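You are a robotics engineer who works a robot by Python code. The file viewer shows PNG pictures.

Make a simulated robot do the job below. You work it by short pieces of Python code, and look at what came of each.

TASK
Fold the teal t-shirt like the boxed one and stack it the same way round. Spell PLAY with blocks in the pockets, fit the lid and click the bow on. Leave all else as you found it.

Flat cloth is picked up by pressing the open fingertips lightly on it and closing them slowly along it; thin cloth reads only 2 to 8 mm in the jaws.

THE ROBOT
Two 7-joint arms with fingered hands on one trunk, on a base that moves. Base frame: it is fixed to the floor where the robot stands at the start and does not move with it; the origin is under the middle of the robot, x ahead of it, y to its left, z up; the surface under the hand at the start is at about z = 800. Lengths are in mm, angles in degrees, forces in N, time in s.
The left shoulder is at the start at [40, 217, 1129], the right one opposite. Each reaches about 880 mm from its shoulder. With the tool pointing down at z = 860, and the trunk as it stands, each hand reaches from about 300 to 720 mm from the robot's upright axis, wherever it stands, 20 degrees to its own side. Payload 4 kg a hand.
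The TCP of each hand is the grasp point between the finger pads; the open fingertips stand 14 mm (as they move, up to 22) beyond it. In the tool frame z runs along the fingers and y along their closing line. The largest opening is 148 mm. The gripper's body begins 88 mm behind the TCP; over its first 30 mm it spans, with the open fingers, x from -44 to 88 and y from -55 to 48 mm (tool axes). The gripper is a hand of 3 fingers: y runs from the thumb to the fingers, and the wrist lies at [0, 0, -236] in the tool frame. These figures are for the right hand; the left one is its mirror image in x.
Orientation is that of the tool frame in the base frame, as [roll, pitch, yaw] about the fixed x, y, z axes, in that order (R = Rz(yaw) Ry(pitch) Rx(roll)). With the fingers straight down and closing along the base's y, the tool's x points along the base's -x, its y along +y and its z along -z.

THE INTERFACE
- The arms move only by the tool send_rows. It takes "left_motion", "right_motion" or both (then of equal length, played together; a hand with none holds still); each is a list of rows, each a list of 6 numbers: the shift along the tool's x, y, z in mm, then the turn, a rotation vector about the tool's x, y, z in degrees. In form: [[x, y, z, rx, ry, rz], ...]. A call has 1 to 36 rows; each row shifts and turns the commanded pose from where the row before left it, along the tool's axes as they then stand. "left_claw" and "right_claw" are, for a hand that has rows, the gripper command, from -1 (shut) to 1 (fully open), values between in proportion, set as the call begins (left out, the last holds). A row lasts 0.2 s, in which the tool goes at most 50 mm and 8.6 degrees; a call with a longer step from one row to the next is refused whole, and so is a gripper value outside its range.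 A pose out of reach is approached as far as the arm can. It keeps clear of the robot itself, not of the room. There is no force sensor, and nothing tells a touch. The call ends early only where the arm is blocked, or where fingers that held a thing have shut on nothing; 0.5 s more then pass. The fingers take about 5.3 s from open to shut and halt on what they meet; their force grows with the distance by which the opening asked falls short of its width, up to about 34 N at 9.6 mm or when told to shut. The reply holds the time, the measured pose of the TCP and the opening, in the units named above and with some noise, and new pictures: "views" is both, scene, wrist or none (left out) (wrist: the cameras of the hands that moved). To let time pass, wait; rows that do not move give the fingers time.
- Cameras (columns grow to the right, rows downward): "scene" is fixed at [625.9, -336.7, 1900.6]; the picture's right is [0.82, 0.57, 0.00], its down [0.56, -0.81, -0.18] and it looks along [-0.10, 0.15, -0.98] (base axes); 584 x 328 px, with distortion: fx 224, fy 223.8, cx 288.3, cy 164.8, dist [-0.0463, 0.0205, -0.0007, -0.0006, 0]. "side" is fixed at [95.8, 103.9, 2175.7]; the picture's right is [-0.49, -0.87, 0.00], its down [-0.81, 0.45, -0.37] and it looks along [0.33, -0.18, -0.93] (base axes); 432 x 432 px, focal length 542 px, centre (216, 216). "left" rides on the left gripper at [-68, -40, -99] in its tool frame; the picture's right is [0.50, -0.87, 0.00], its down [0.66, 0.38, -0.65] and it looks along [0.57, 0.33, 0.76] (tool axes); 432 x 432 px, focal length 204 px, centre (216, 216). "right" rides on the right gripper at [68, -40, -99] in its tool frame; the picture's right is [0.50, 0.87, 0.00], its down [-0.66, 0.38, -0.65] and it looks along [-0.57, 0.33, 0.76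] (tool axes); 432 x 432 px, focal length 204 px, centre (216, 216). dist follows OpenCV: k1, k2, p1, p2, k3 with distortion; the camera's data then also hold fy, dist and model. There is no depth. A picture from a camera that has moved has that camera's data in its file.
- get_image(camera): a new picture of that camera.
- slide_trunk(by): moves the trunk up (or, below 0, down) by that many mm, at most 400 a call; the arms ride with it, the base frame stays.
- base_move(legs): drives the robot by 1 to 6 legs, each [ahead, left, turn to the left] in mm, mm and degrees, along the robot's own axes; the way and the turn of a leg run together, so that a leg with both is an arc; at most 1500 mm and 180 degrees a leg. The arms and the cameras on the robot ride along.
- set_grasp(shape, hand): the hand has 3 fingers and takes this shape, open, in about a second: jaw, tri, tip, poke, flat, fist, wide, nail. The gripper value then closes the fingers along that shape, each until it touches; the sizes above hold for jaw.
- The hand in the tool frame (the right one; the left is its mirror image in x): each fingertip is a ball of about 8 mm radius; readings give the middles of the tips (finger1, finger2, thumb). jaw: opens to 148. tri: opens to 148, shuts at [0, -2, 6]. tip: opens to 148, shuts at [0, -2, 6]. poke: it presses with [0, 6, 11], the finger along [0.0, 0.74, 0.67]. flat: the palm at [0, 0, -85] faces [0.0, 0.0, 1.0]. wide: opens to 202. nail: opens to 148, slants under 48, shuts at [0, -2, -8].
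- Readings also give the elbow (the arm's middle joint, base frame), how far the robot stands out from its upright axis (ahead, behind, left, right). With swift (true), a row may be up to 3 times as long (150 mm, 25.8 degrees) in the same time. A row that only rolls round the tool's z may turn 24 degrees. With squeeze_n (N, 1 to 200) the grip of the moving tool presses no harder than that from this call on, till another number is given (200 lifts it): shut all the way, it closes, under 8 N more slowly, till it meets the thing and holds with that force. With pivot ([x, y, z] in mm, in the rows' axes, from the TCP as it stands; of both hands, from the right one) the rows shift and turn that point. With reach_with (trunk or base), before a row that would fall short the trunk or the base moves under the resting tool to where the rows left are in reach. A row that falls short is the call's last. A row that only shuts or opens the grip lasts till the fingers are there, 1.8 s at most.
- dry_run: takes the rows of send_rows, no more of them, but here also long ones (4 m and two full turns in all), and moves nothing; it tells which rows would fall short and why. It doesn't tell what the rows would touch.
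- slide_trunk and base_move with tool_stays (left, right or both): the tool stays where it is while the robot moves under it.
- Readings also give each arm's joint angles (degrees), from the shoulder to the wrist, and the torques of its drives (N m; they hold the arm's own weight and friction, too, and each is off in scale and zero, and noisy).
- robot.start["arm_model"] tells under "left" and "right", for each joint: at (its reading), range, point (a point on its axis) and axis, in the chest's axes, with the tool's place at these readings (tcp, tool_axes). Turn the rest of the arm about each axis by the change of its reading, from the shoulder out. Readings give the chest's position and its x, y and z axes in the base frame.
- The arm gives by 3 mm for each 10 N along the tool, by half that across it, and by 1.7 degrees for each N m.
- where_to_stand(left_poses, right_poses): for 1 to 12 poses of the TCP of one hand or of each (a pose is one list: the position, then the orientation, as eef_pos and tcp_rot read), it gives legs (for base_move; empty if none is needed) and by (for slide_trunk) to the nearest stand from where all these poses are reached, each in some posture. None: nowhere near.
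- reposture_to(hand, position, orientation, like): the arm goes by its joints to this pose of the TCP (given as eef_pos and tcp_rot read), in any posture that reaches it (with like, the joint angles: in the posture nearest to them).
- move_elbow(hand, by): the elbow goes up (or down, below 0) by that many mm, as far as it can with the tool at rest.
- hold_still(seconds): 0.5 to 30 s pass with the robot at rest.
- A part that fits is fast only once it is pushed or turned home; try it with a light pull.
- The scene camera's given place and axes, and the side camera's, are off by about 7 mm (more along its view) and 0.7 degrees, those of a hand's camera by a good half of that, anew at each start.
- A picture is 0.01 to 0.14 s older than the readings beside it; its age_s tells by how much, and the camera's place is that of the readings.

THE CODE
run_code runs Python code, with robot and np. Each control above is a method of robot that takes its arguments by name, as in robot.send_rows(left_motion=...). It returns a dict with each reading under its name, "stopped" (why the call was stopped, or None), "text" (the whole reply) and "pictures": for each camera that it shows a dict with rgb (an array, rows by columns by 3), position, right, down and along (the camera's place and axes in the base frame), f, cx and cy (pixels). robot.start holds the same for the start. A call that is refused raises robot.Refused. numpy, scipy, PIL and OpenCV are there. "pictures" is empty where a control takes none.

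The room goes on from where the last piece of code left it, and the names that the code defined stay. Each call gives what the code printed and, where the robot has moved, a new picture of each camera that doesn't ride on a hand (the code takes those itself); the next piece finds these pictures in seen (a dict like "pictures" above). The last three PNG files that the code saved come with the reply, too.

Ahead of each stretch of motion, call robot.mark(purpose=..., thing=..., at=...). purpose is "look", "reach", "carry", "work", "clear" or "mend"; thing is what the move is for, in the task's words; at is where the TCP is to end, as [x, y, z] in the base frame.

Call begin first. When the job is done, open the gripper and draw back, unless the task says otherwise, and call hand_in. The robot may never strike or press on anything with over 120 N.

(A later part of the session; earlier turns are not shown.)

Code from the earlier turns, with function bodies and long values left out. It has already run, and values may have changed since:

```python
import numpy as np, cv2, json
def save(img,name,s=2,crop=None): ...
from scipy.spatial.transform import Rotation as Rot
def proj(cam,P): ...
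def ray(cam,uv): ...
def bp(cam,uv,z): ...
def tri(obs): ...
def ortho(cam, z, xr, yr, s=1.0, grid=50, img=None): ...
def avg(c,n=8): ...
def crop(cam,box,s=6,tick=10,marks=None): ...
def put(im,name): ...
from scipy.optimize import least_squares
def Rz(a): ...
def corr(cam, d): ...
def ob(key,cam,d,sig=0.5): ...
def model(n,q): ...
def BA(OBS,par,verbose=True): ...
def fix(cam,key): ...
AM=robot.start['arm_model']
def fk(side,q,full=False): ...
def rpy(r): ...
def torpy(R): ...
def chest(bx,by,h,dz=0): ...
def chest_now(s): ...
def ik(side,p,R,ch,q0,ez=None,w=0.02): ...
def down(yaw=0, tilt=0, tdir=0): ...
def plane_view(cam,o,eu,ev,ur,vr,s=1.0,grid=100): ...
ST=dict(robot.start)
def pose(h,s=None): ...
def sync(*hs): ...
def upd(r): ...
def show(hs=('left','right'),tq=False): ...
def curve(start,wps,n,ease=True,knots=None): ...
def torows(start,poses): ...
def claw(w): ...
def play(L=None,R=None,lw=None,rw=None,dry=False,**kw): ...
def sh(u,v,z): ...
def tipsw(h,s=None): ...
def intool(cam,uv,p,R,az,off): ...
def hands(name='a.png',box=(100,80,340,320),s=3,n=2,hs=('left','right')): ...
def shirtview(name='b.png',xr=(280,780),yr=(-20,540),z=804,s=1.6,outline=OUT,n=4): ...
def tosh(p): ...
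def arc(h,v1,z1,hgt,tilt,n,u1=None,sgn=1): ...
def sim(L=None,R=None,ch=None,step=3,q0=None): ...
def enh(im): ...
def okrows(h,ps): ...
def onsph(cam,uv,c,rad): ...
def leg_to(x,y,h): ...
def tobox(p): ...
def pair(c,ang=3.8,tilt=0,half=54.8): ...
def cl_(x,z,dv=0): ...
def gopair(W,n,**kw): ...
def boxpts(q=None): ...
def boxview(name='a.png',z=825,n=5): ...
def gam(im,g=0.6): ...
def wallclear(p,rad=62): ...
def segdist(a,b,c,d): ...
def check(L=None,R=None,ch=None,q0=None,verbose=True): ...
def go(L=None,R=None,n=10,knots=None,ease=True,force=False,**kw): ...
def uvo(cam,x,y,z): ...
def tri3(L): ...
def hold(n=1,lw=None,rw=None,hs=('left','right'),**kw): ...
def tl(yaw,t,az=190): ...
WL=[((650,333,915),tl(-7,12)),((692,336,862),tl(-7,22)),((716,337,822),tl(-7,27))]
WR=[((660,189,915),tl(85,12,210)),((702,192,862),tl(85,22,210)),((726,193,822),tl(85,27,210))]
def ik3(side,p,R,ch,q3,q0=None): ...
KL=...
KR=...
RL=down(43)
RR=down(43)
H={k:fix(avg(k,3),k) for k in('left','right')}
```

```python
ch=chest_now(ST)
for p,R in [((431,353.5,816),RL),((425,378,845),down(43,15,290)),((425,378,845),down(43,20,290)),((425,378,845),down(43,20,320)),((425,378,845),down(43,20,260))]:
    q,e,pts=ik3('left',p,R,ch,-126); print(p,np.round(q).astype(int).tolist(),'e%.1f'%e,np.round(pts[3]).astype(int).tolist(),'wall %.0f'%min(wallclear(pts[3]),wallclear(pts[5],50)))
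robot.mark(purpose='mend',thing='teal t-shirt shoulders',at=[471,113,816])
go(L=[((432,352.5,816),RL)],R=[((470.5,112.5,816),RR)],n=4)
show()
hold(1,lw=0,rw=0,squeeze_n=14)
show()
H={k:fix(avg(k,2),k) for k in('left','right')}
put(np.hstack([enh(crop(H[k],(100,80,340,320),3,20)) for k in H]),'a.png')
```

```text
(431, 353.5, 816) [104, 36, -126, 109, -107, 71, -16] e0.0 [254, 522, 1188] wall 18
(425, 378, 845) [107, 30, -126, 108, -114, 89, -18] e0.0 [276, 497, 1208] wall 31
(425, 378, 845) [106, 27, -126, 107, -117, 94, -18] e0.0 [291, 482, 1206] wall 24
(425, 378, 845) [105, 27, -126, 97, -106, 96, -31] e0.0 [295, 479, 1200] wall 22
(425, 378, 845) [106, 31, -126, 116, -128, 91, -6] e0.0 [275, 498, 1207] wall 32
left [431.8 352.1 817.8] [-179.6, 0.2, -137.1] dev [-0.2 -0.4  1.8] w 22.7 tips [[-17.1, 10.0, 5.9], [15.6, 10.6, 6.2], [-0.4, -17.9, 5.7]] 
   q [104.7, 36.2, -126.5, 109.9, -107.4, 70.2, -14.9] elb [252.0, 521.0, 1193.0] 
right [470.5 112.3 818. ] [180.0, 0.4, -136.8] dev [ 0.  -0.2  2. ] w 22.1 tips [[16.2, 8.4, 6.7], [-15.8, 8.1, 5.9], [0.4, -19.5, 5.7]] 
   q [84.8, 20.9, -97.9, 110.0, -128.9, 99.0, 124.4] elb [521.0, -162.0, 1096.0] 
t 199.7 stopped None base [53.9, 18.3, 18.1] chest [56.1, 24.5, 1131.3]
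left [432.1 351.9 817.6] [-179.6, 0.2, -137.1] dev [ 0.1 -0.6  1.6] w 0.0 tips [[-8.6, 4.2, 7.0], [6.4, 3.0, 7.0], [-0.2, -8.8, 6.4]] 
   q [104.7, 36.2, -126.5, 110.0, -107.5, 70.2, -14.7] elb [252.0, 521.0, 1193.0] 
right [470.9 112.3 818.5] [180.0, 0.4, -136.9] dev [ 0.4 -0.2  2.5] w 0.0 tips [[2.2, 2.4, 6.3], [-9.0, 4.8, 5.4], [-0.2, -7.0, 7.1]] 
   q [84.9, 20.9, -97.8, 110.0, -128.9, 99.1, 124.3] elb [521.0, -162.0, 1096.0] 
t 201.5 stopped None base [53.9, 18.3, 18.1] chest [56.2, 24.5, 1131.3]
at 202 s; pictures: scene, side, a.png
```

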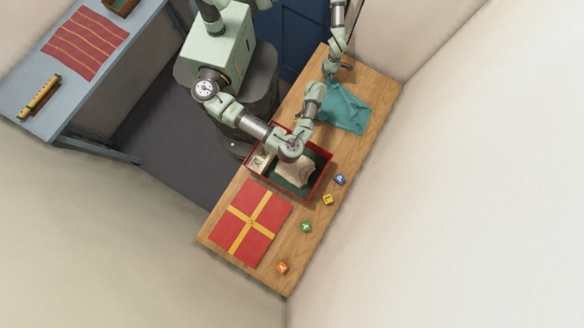

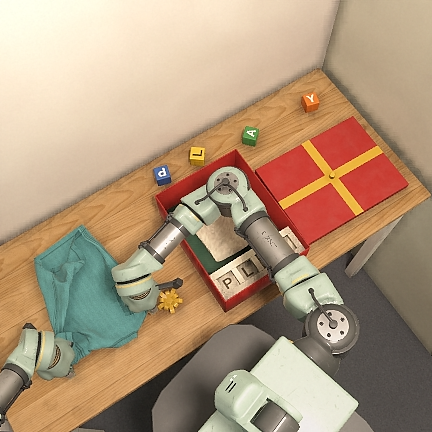

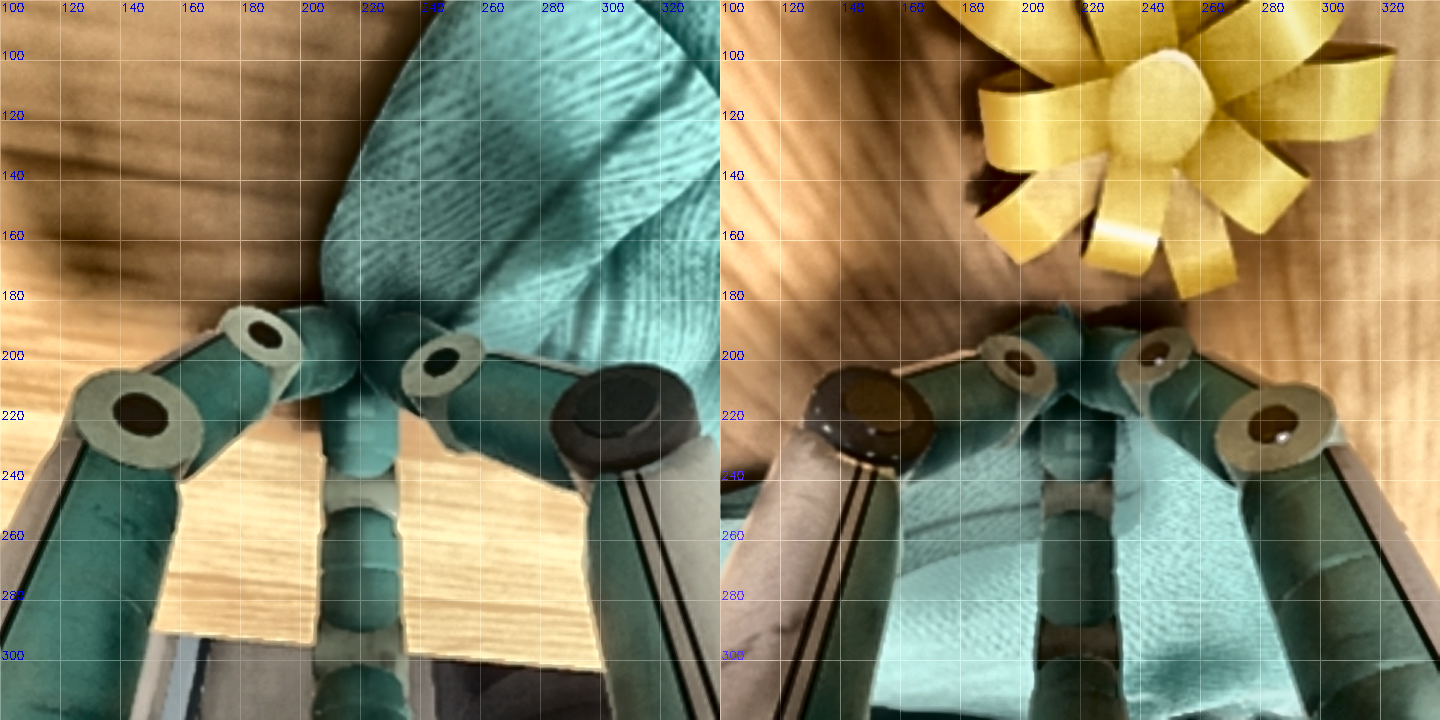

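```python
robot.mark(purpose='mend',thing='teal t-shirt shoulders',at=[422,374,842])
RL=down(43,15,285)
go(L=[((429,357,832),down(43,7,285)),((420,374,842),RL)],R=[((467,113,832),RR),((461,113,842),RR)],n=6)
show()
H={k:fix(avg(k,2),k) for k in('left','right')}
put(np.hstack([enh(crop(H[k],(0,0,432,432),2,20)) for k in H]),'a.png')
V=shirtview('b.png',xr=(340,780),yr=(60,440),z=810,s=2.4,outline=None,n=3)
```

```text
left [419.5 373.6 842.2] [166.6, 7.2, -137.9] dev [-0.5 -0.4  0.2] w 0.0 tips [[-8.6, 4.2, 7.0], [6.4, 3.0, 7.0], [-0.2, -8.8, 6.4]] 
   q [109.5, 29.2, -130.4, 111.7, -113.2, 83.5, -12.0] elb [277.0, 489.0, 1225.0] 
right [460.7 112.3 841.7] [-179.9, 0.1, -136.8] dev [-0.3 -0.7 -0.3] w 0.0 tips [[3.2, 4.4, 6.7], [-7.4, 1.8, 4.9], [-0.5, -6.5, 5.8]] 
   q [87.0, 20.6, -96.5, 112.4, -127.4, 101.4, 125.5] elb [522.0, -159.0, 1111.0] 
t 203.4 stopped None base [53.9, 18.3, 18.1] chest [56.9, 24.6, 1132.5]
at 204 s; pictures: scene, side, a.png, b.png
```

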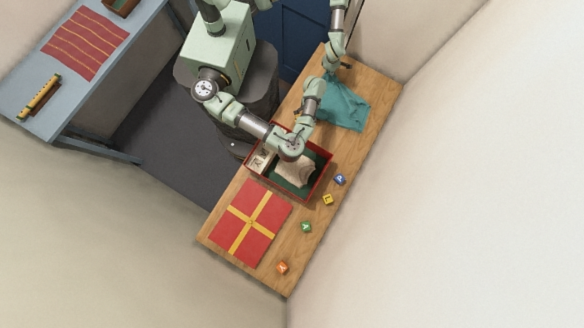

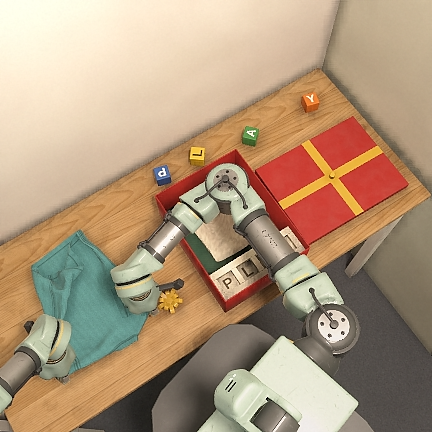

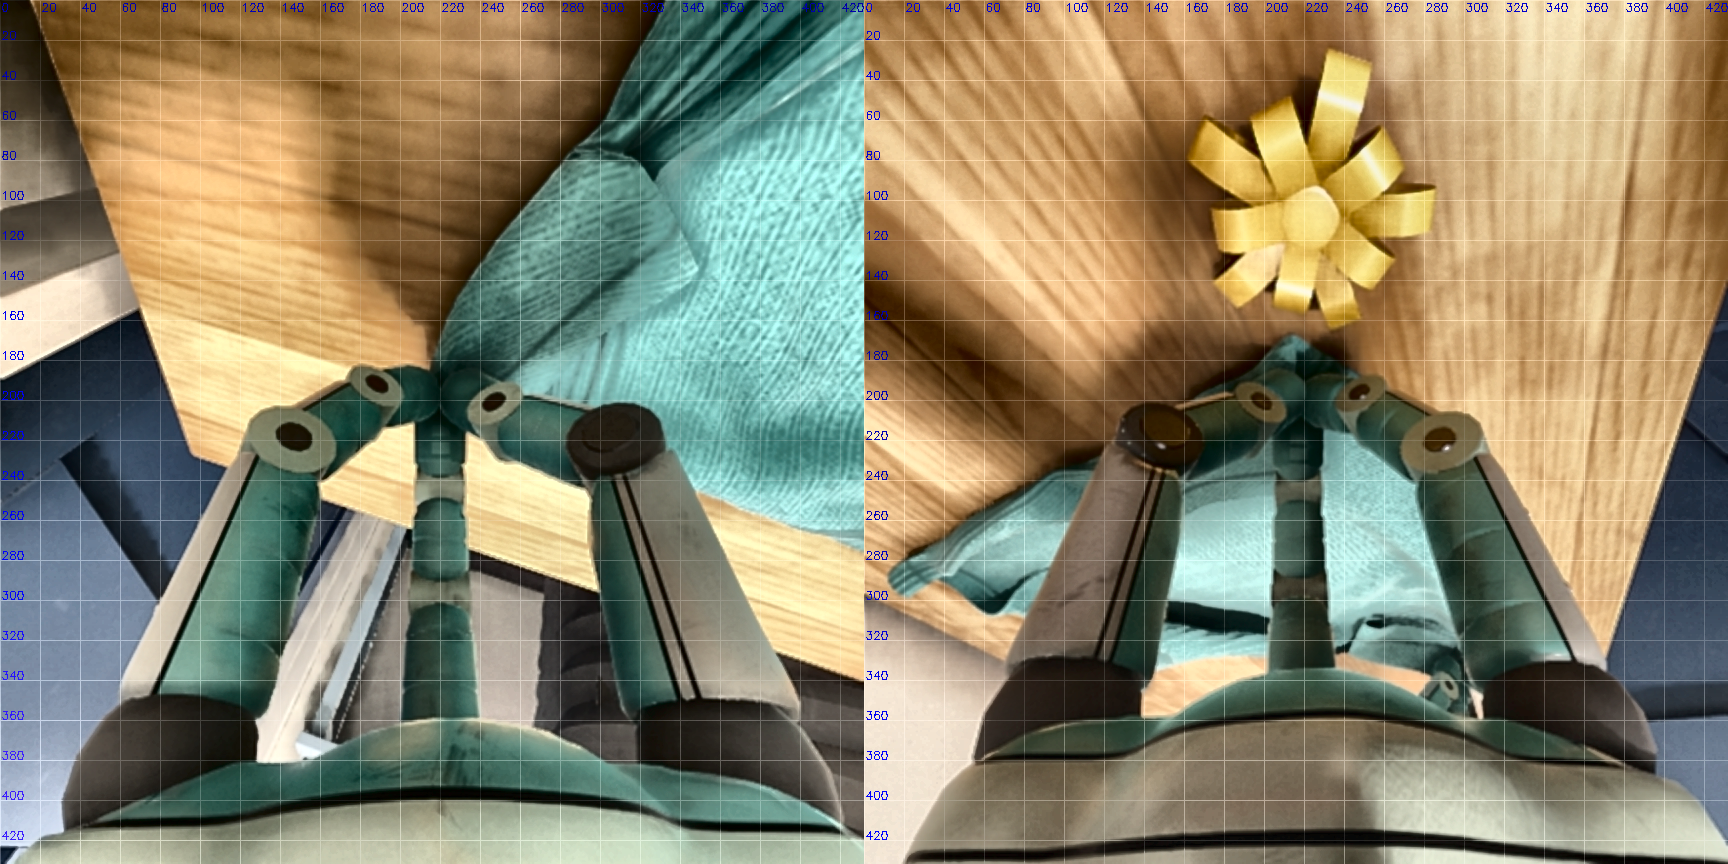

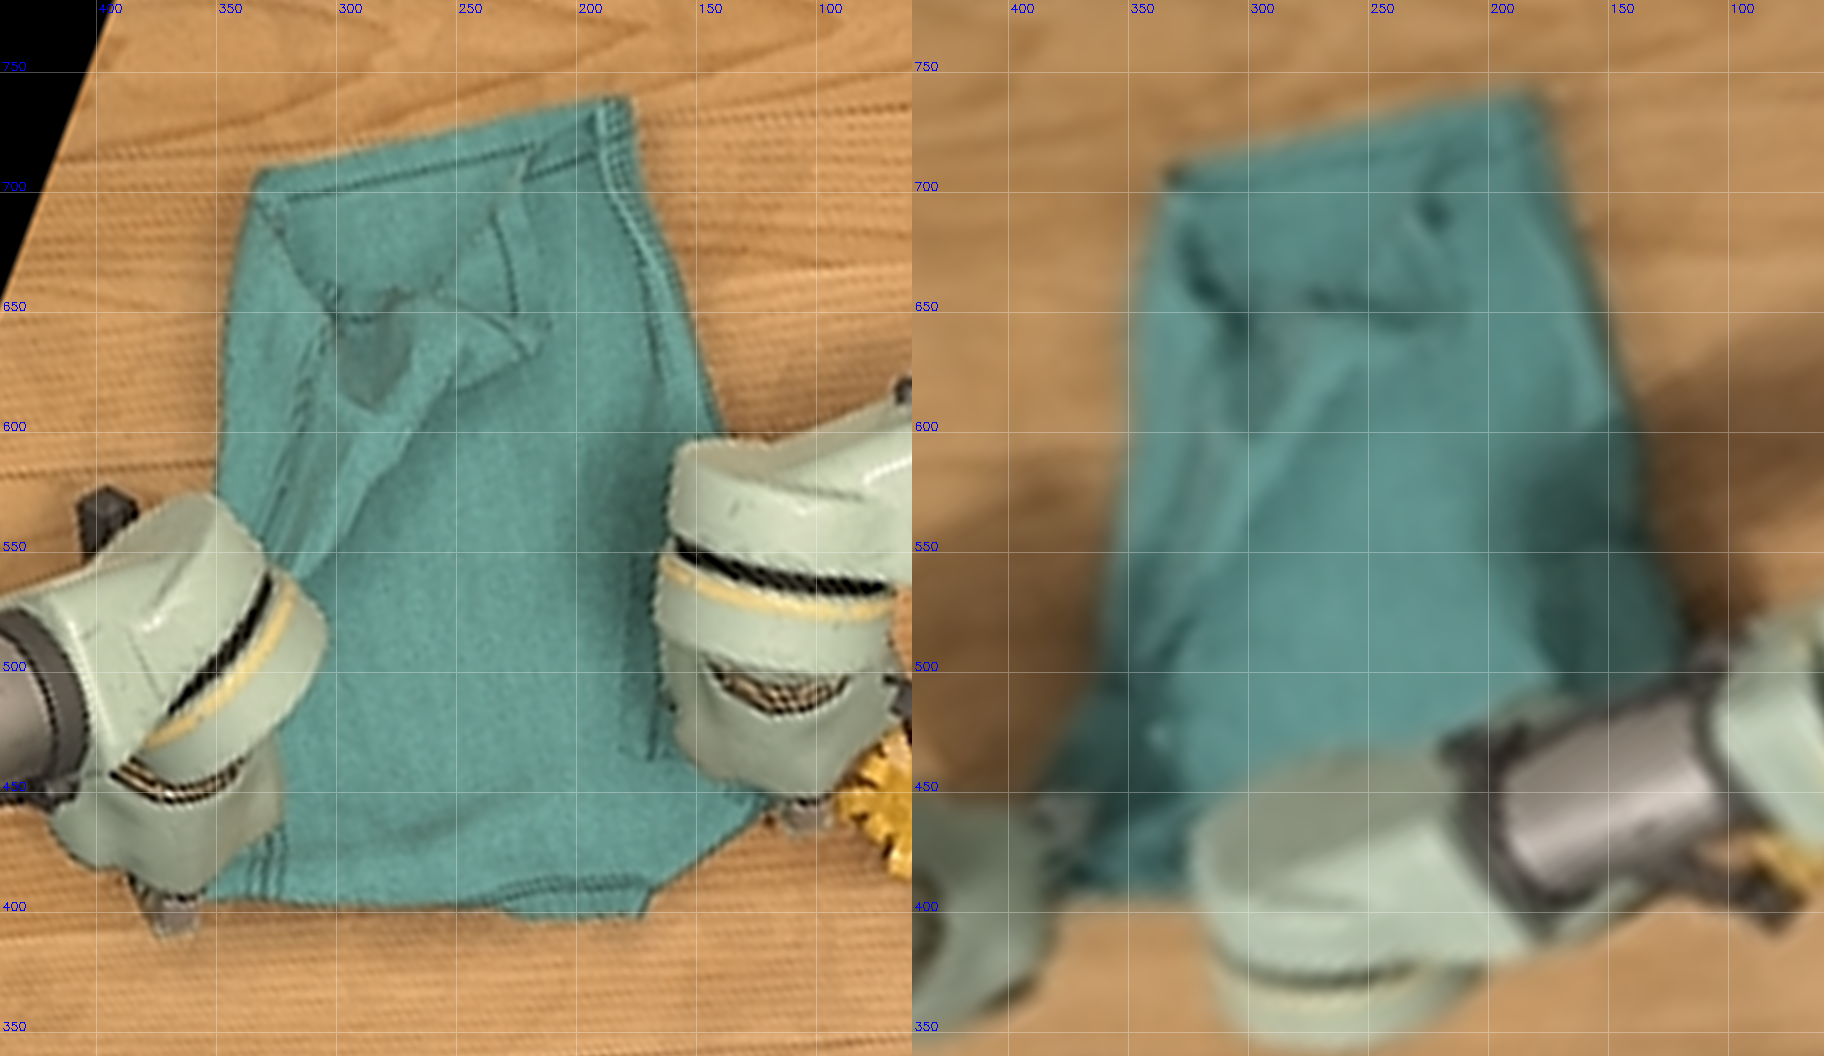

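```python
robot.mark(purpose='mend',thing='teal t-shirt right shoulder',at=[486,112,848])
RR=down(77,6,287)
go(R=[((486,112,848),RR)],n=4,rw=26)
show(('right',))
Hr=fix(avg('right',4),'right')
im=enh(ortho(Hr,808,(420,540),(50,170),7,grid=10))
put(im,'a.png')
```

```text
right [486.3 111.8 847.7] [177.1, 5.1, -103.2] dev [ 0.3 -0.2 -0.3] w 26.6 tips [[17.8, 11.7, 6.1], [-18.3, 10.4, 6.3], [-0.1, -21.5, 6.7]] 
   q [89.0, 25.1, -97.9, 110.2, -120.8, 91.3, 89.2] elb [522.0, -188.0, 1123.0] 
t 206.2 stopped None base [53.9, 18.3, 18.1] chest [57.0, 24.5, 1132.5]
at 206 s; pictures: scene, side, a.png
```

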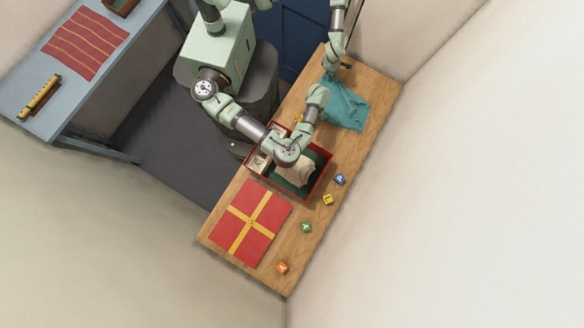

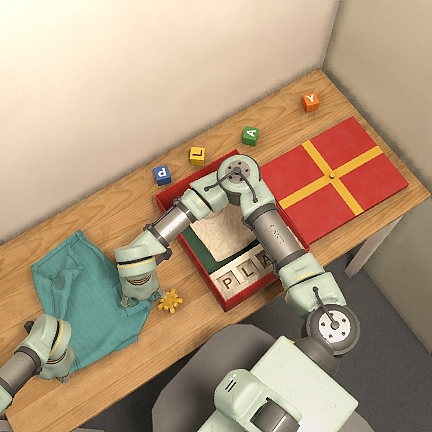

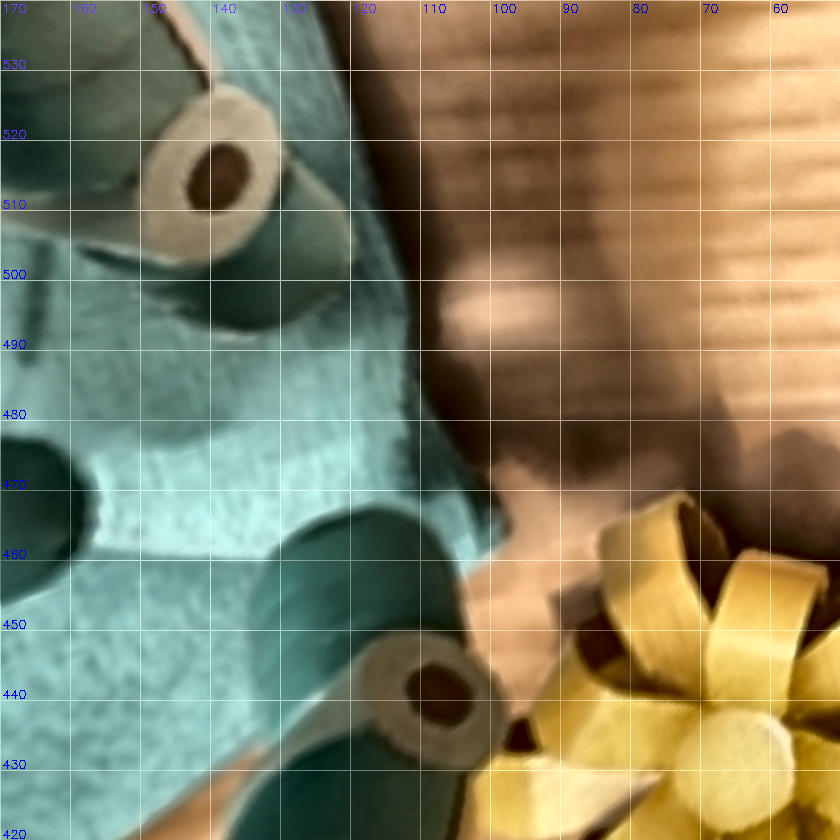

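```python
robot.mark(purpose='mend',thing='teal t-shirt right shoulder',at=[496,114,816])
go(R=[((495,114,835),RR),((496,114.5,816),RR)],n=4)
show(('right',)); print(tipsw('right'))
hold(1,rw=0,hs=('right',),squeeze_n=14)
show(('right',))
go(R=[((490,120,845),RR)],n=3)
Hr=fix(avg('right',3),'right')
put(enh(crop(Hr,(60,40,380,330),3,20)),'a.png')
```

```text
right [495.5 114.8 817.1] [177.0, 5.1, -103.2] dev [-0.5  0.3  1.1] w 26.6 tips [[17.8, 11.7, 6.1], [-18.3, 10.4, 6.3], [-0.1, -21.5, 6.7]] 
   q [85.9, 24.4, -99.3, 106.8, -122.6, 88.9, 87.9] elb [521.0, -184.0, 1104.0] 
t 207.4 stopped None base [53.9, 18.3, 18.1] chest [56.9, 24.4, 1132.6]
[[479.87659439 100.75405745 810.06006427]
 [489.3465882  135.49022892 813.00244579]
 [516.24327678 110.75067259 809.32379168]]
right [496.  114.2 817.9] [177.0, 5.3, -103.2] dev [-0.  -0.3  1.9] w 0.0 tips [[5.1, 4.3, 8.0], [-11.2, 5.8, 5.9], [-0.3, -5.6, 6.8]] 
   q [85.9, 24.6, -99.2, 106.9, -122.6, 88.8, 87.9] elb [521.0, -185.0, 1104.0] 
t 209.9 stopped None base [53.9, 18.3, 18.1] chest [56.6, 24.1, 1132.5]
at 212 s; pictures: scene, side, a.png
```

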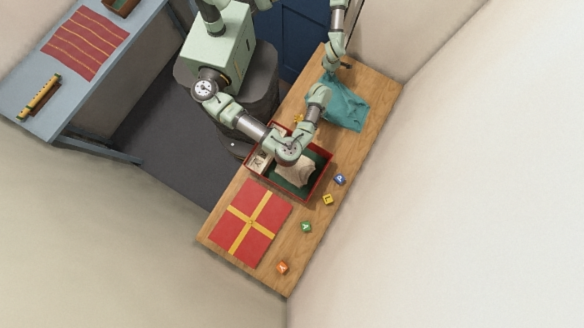

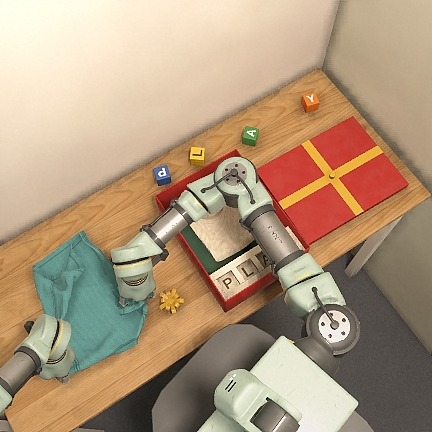

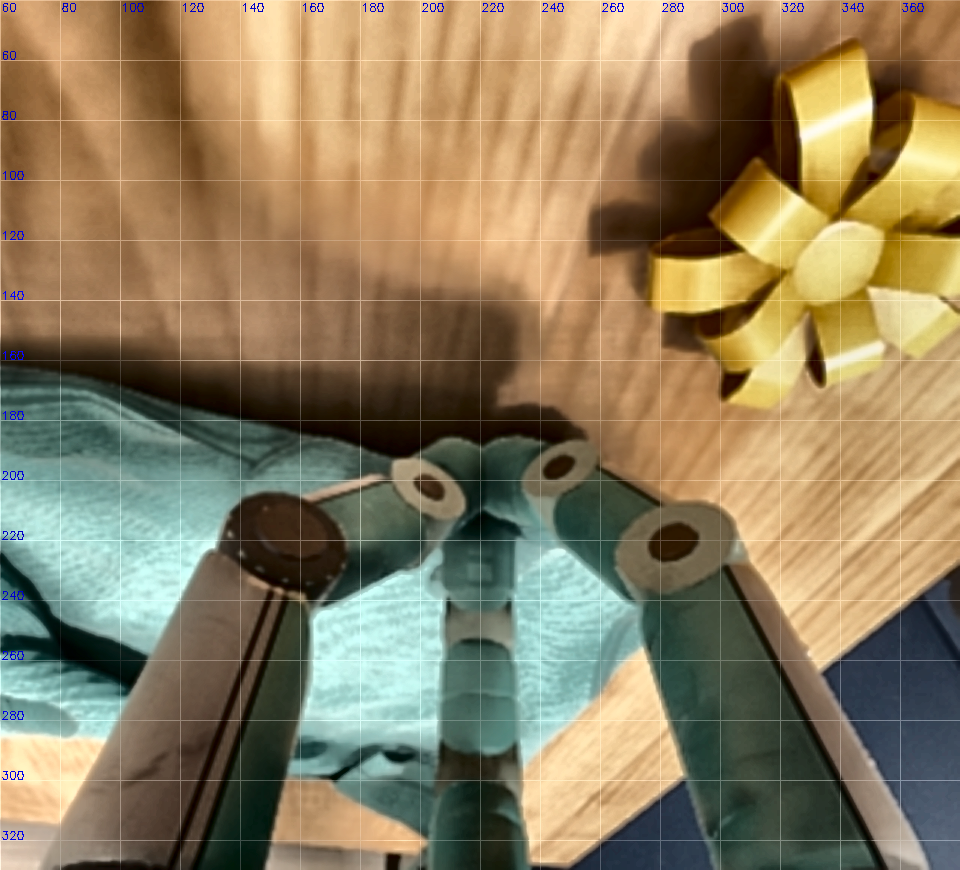

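```python
robot.mark(purpose='work',thing='teal t-shirt left side',at=[402,296,938])
RL=down(43)
go(L=[((412,345,900),down(43,8,285)),((402,296,938),RL)],R=[((478,124,840),RR)],n=7)
show()
H={k:fix(avg(k,2),k) for k in('left','right')}
put(np.hstack([enh(crop(H[k],(0,0,432,432),2,20)) for k in H]),'a.png')
V=shirtview('b.png',xr=(320,760),yr=(60,440),z=810,s=2.4,outline=None,n=3)
```

```text
left [401.6 295.  938.6] [180.0, 0.2, -137.1] dev [-0.4 -1.   0.6] w 0.0 tips [[-8.6, 4.2, 7.0], [6.4, 3.0, 7.0], [-0.2, -8.8, 6.4]] 
   q [117.0, 34.9, -116.7, 120.6, -100.2, 83.7, -11.0] elb [239.0, 507.0, 1263.0] 
right [477.7 124.6 840.2] [177.0, 5.2, -103.1] dev [-0.3  0.6  0.2] w 0.0 tips [[5.1, 4.3, 8.0], [-10.7, 7.4, 6.5], [-0.3, -5.6, 6.8]] 
   q [88.7, 22.9, -98.7, 109.7, -121.0, 90.2, 91.5] elb [523.0, -174.0, 1120.0] 
t 213.5 stopped None base [53.9, 18.3, 18.1] chest [56.7, 24.5, 1131.1]
at 214 s; pictures: scene, side, a.png, b.png
```

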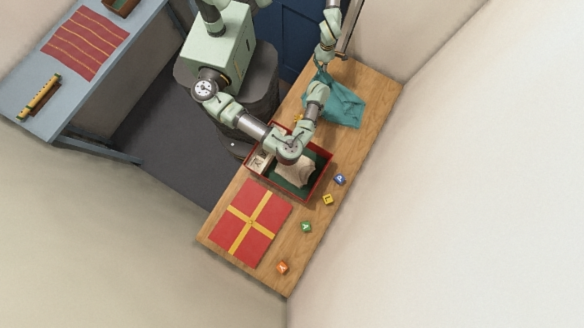

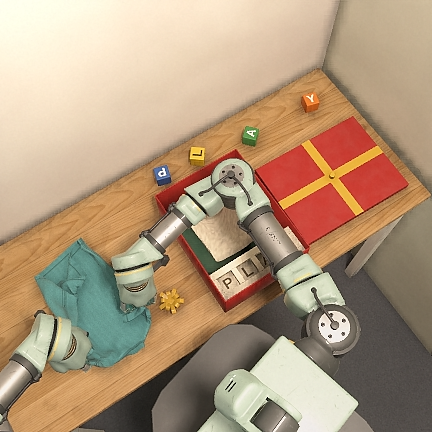

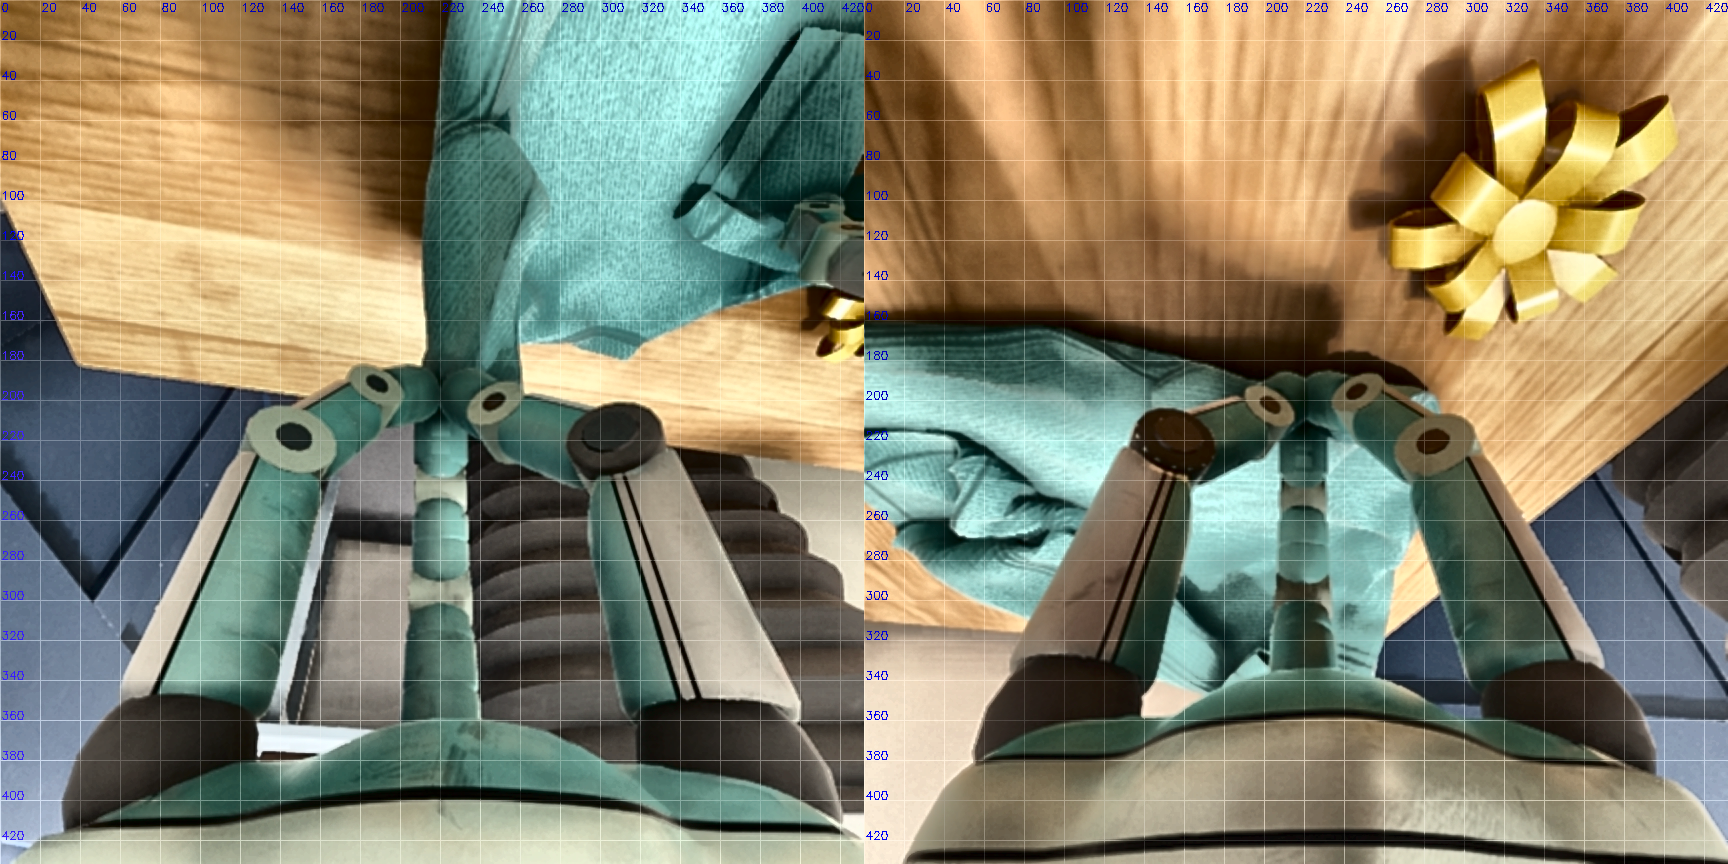

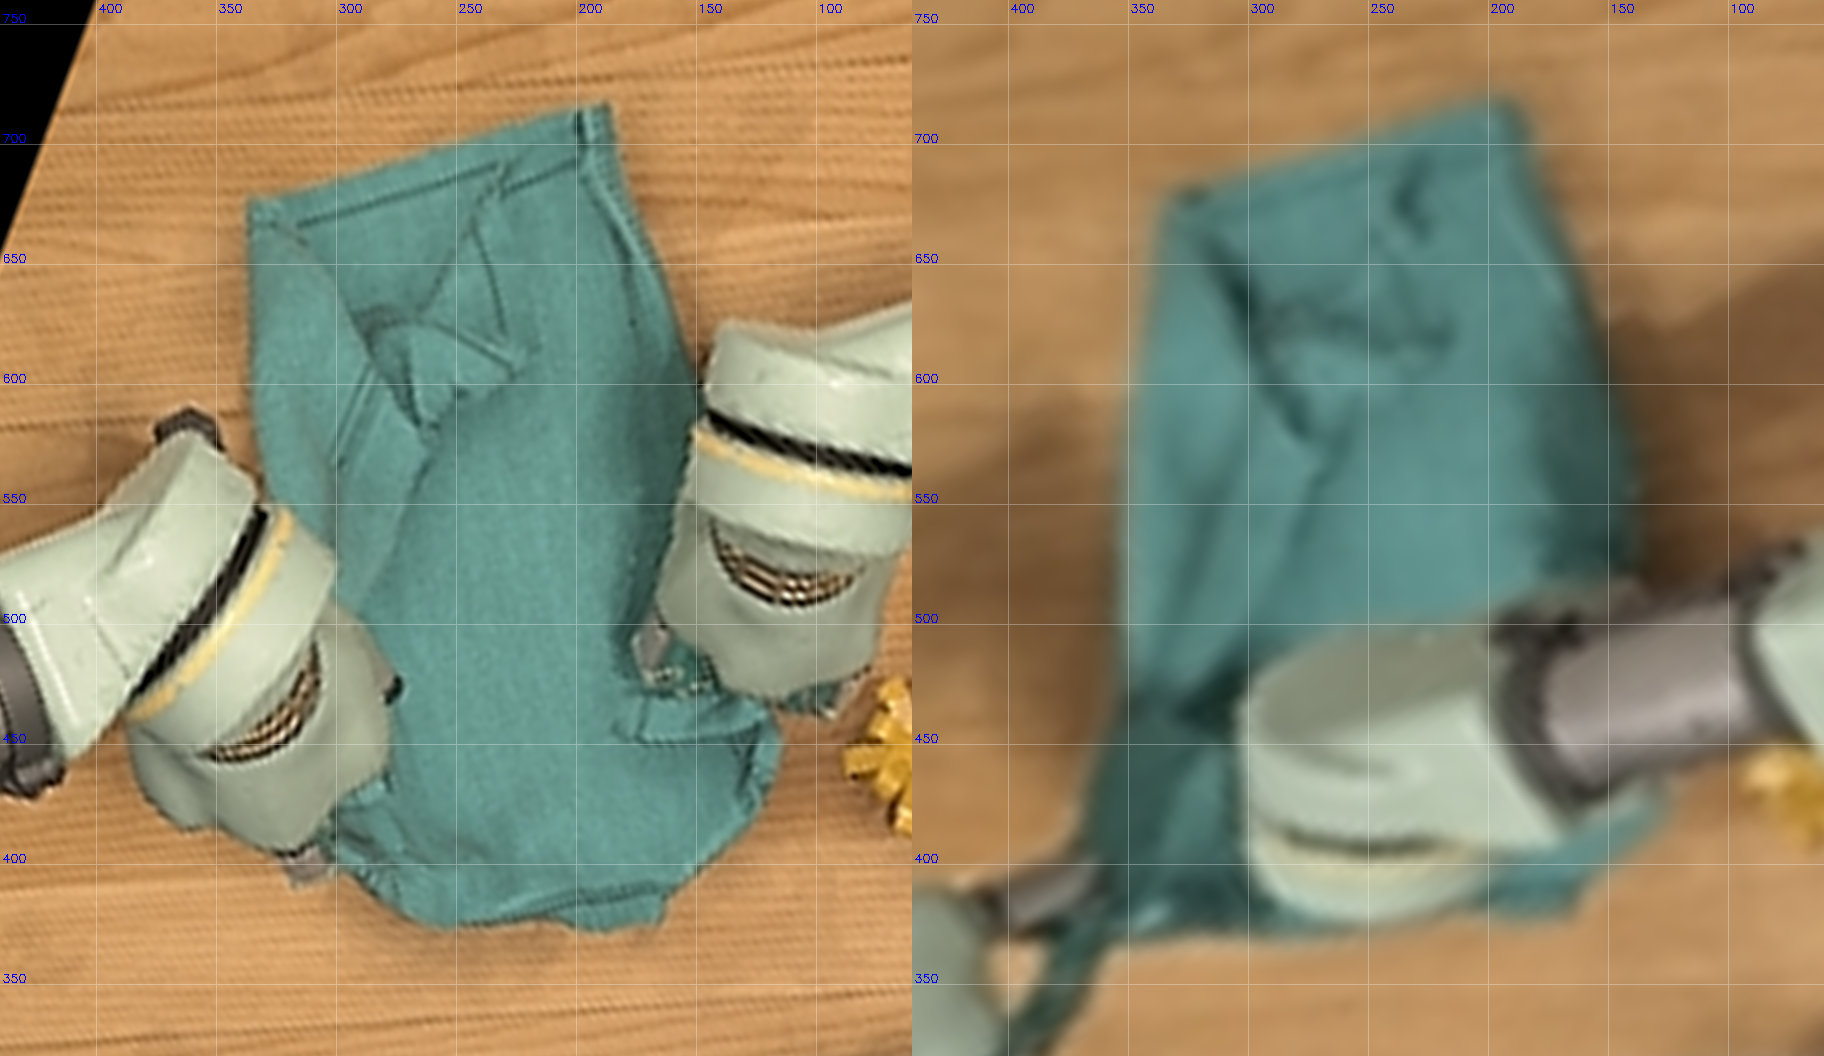

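```python
robot.mark(purpose='work',thing='teal t-shirt left side',at=[412,232,945])
go(L=[((412,232,945),down(43,10,100))],R=[((478,122,838),RR)],n=5)
show()
H={k:fix(avg(k,2),k) for k in('left','right')}
put(np.hstack([enh(crop(H[k],(0,0,432,432),2,20)) for k in H]),'a.png')
V=shirtview('b.png',xr=(320,760),yr=(60,440),z=810,s=2.4,outline=None,n=3)
```

```text
left [411.7 231.2 944.8] [-171.5, -5.4, -137.6] dev [-0.3 -0.8 -0.2] w 0.0 tips [[-8.6, 4.2, 7.0], [6.4, 3.0, 7.0], [-0.2, -8.8, 6.4]] 
   q [112.0, 33.2, -109.0, 120.3, -96.4, 77.6, -5.5] elb [256.0, 501.0, 1243.0] 
right [478.2 122.6 837.8] [177.0, 5.3, -103.2] dev [ 0.2  0.6 -0.2] w 0.0 tips [[5.1, 4.3, 8.0], [-10.7, 7.4, 6.5], [-0.3, -5.6, 6.8]] 
   q [88.5, 23.2, -98.9, 109.9, -121.3, 90.0, 91.4] elb [523.0, -176.0, 1118.0] 
t 215.2 stopped None base [53.9, 18.3, 18.1] chest [56.9, 24.4, 1131.2]
at 216 s; pictures: scene, side, a.png, b.png
```

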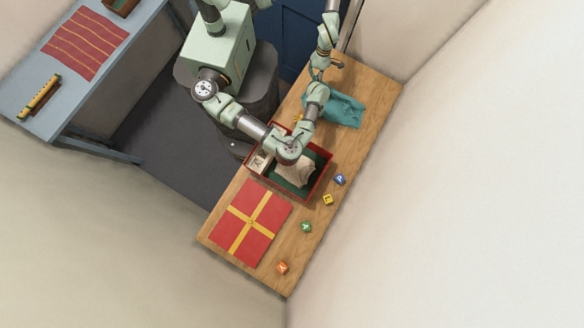

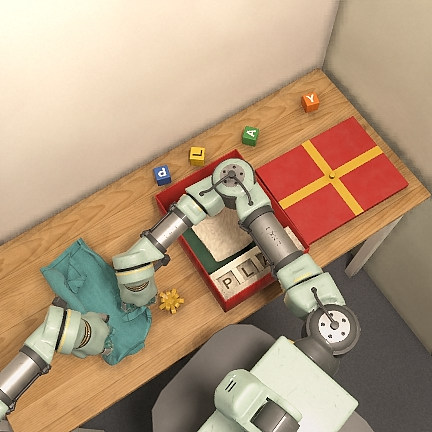

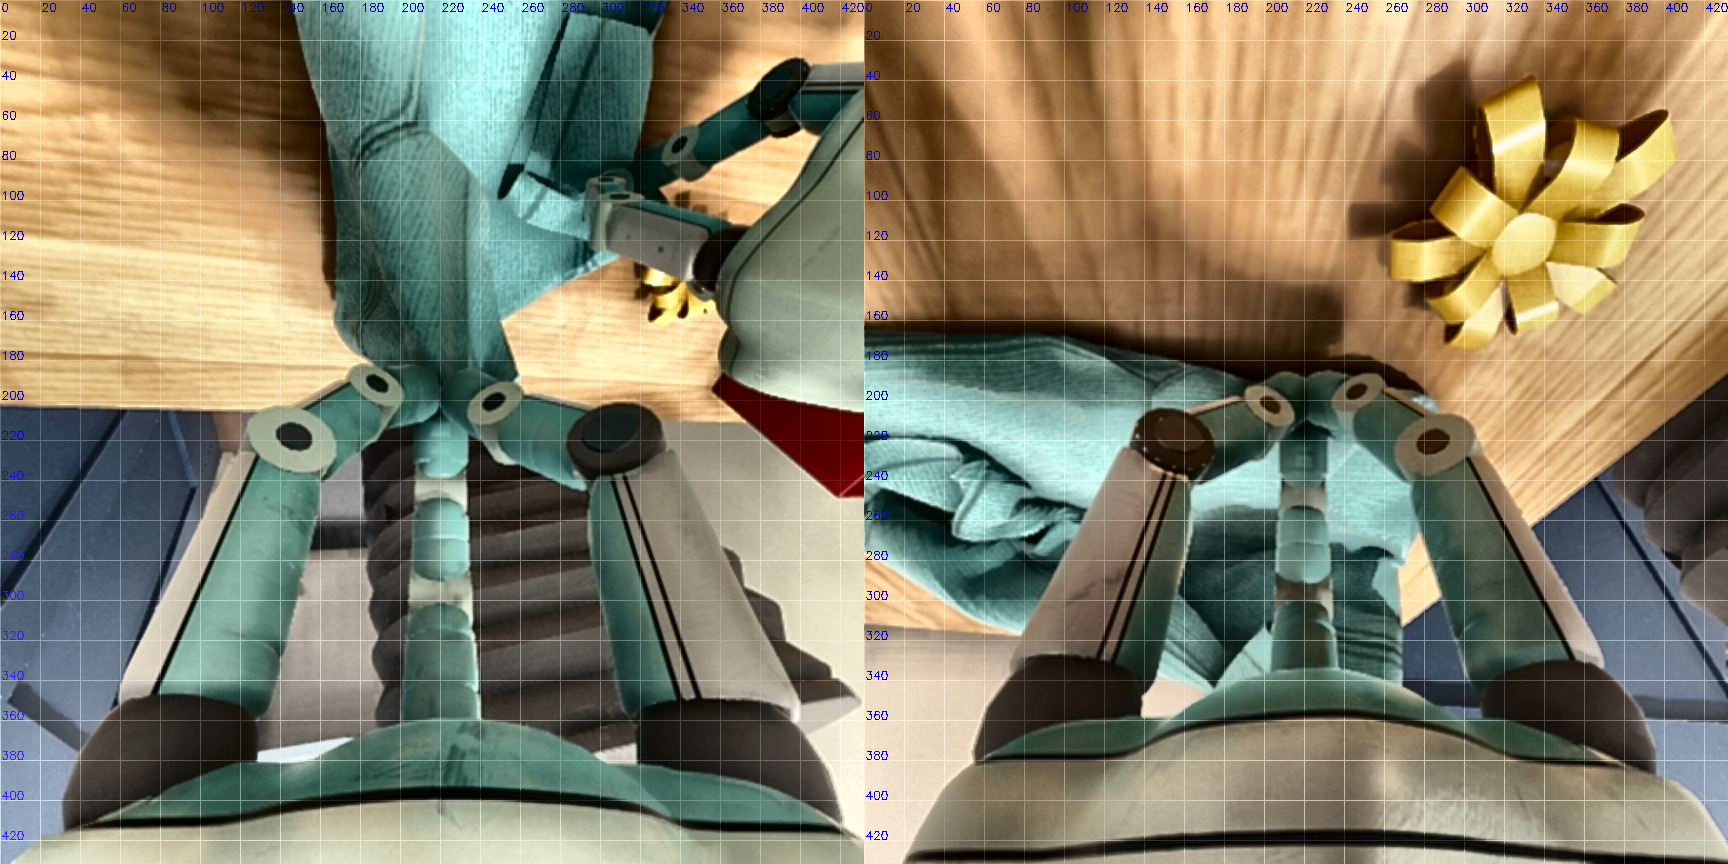

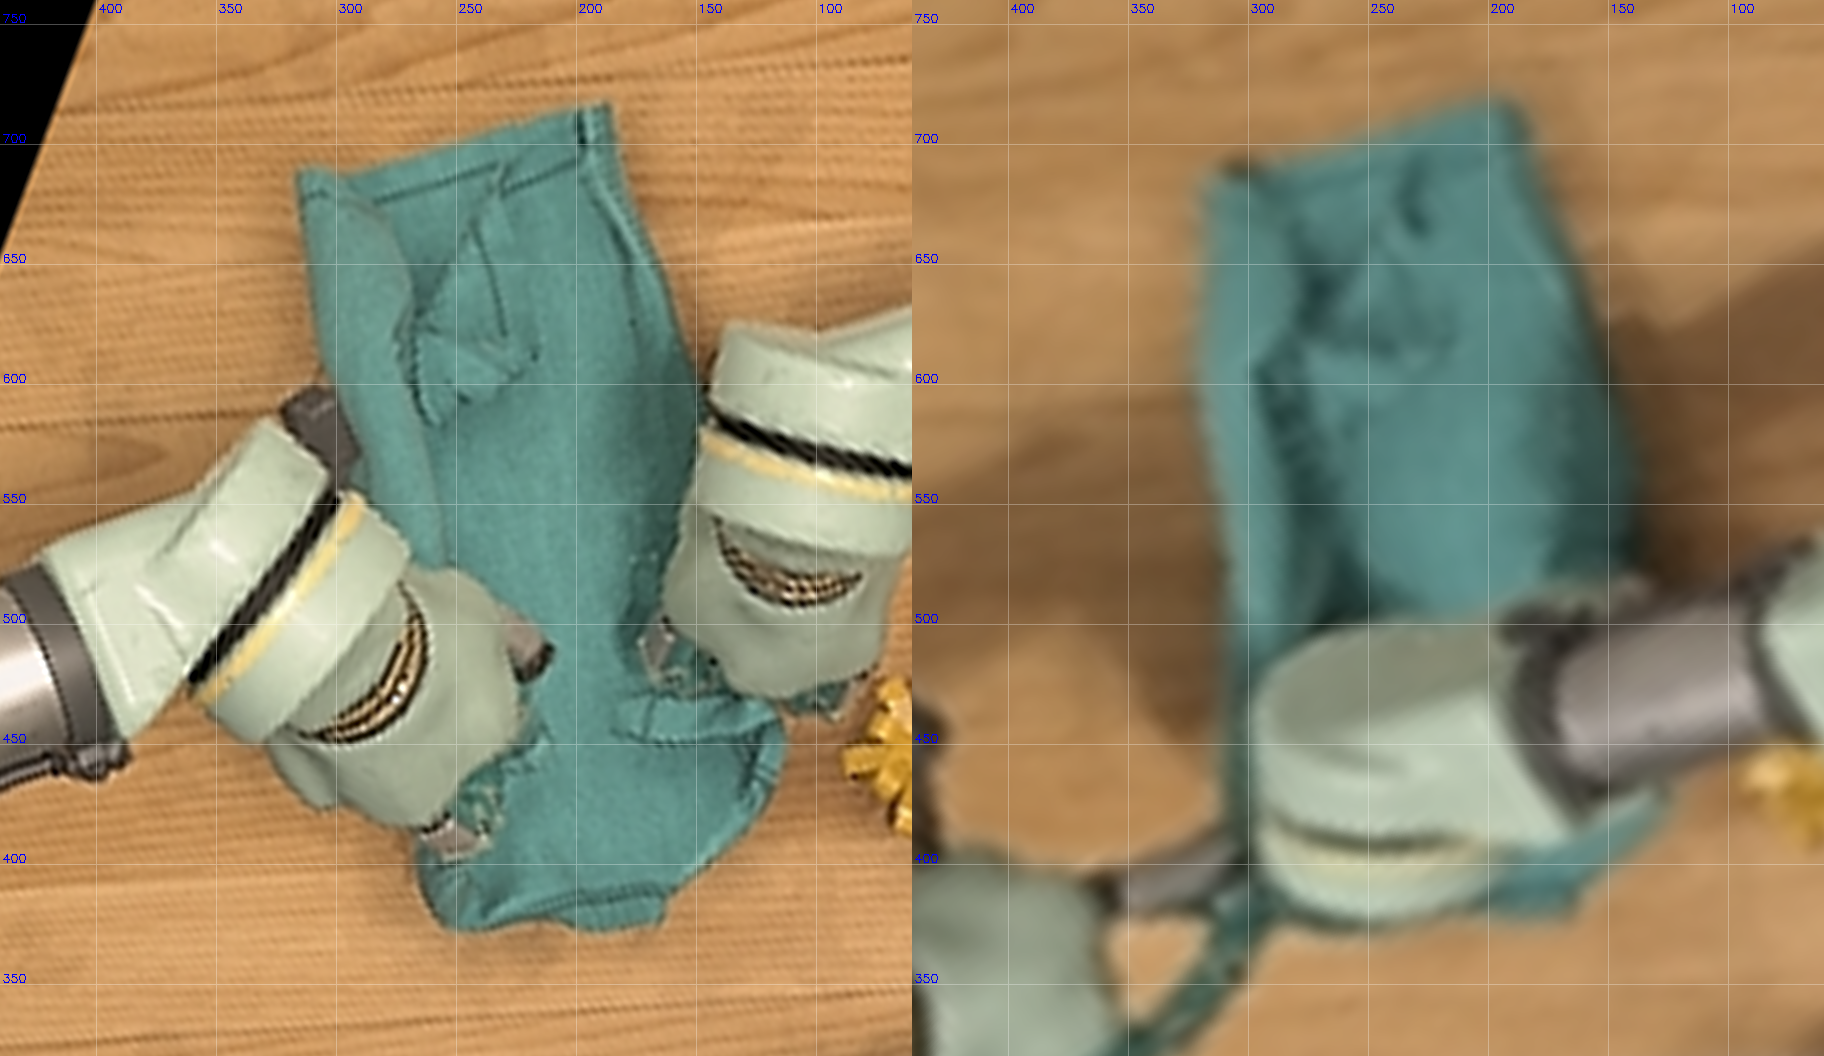

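```python
def spair(x,z,tilt,yc=250,half=129,ang=4.0,inL=0):
    c=np.array([x,yc,z],float); n=Rz(ang+3.7)@[0,1,0]
    Rl=down(43,tilt,192)
    if inL: Rl=Rot.from_rotvec(np.radians(inL)*np.array([np.sin(np.radians(75)),np.cos(np.radians(75)),0])).as_matrix()@Rl
    return (c+half*n,Rl),(c-half*n,down(77,tilt,205))
W=[spair(500,985,8,250,105),spair(600,1065,28,255,124),spair(672,1120,42,258,129),spair(700,1142,46,260,129)]
robot.mark(purpose='mend',thing='teal t-shirt',at=[717,132,1142])
WL=[w[0] for w in W]; WR=[w[1] for w in W]
WL[0]=((480,325,1000),WL[0][1]); WR[0]=((512,135,960),WR[0][1])
go(L=WL,R=WR,n=16,dry=True)
```

```text
check: wall 34 arm-arm 151 err 0.0 elbow z 1144 joint margin 27 {'left': ([121, 27, -111, 80, -115, 67, -25], [262, 467, 1295]), 'right': ([114, 27, -95, 91, -132, 84, 75], [495, -208, 1267])}
DRY every row is in reach
left fingertips at the last pose, as now bent (base frame): [[688.0, 396.0, 1141.0], [682.0, 387.0, 1133.0], [691.0, 381.0, 1142.0]]
right fingertips at the last pose, as now bent (base frame): [[718.0, 131.0, 1132.0], [715.0, 146.0, 1139.0], [725.0, 132.0, 1140.0]]
at 216 s; pictures: scene, side
```

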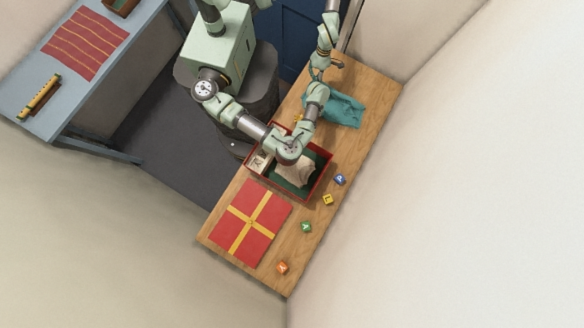

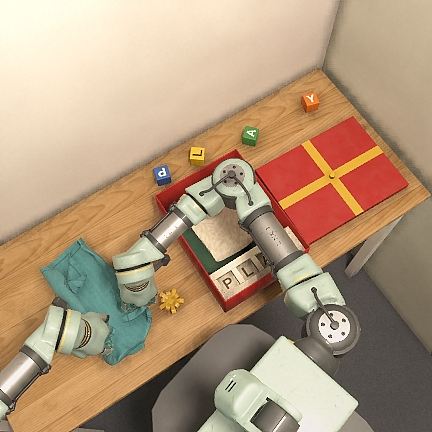

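```python
WL[-1]=((690,388,1146),WL[-1][1]); WR[-1]=((712,131,1133),WR[-1][1])
WL[-2]=((660,386,1123),WL[-2][1]); WR[-2]=((686,130,1112),WR[-2][1])
go(L=WL,R=WR,n=16)
show()
H={k:fix(avg(k,1),k) for k in('left','right')}
put(np.hstack([enh(crop(H[k],(0,0,432,432),2,20)) for k in H]),'a.png')
V={k:fix(avg(k,2),k) for k in('side','scene')}
put(np.hstack([enh(crop(V['side'],(0,190,170,360),5,20)),enh(crop(V['scene'],(280,20,450,190),5,20))]),'b.png')
```

```text
left [ 689.1  387.1 1146.6] [-151.9, 38.3, -127.0] dev [-0.9 -0.9  0.6] w 0.0 tips [[-8.6, 4.2, 7.0], [6.4, 3.0, 7.0], [-0.2, -8.8, 6.4]] 
   q [121.1, 26.7, -110.5, 79.3, -115.6, 67.7, -25.4] elb [262.0, 464.0, 1298.0] 
right [ 711.1  130.2 1133.1] [-140.6, 26.7, -93.3] dev [-0.9 -0.8  0.1] w 0.0 tips [[5.1, 4.3, 8.0], [-10.7, 7.4, 6.5], [-0.3, -5.6, 6.8]] 
   q [113.3, 28.3, -94.2, 94.6, -134.7, 85.5, 77.3] elb [496.0, -217.0, 1263.0] 
t 219.7 stopped None base [53.9, 18.3, 18.1] chest [57.4, 24.3, 1131.0]
at 221 s; pictures: scene, side, a.png, b.png
```

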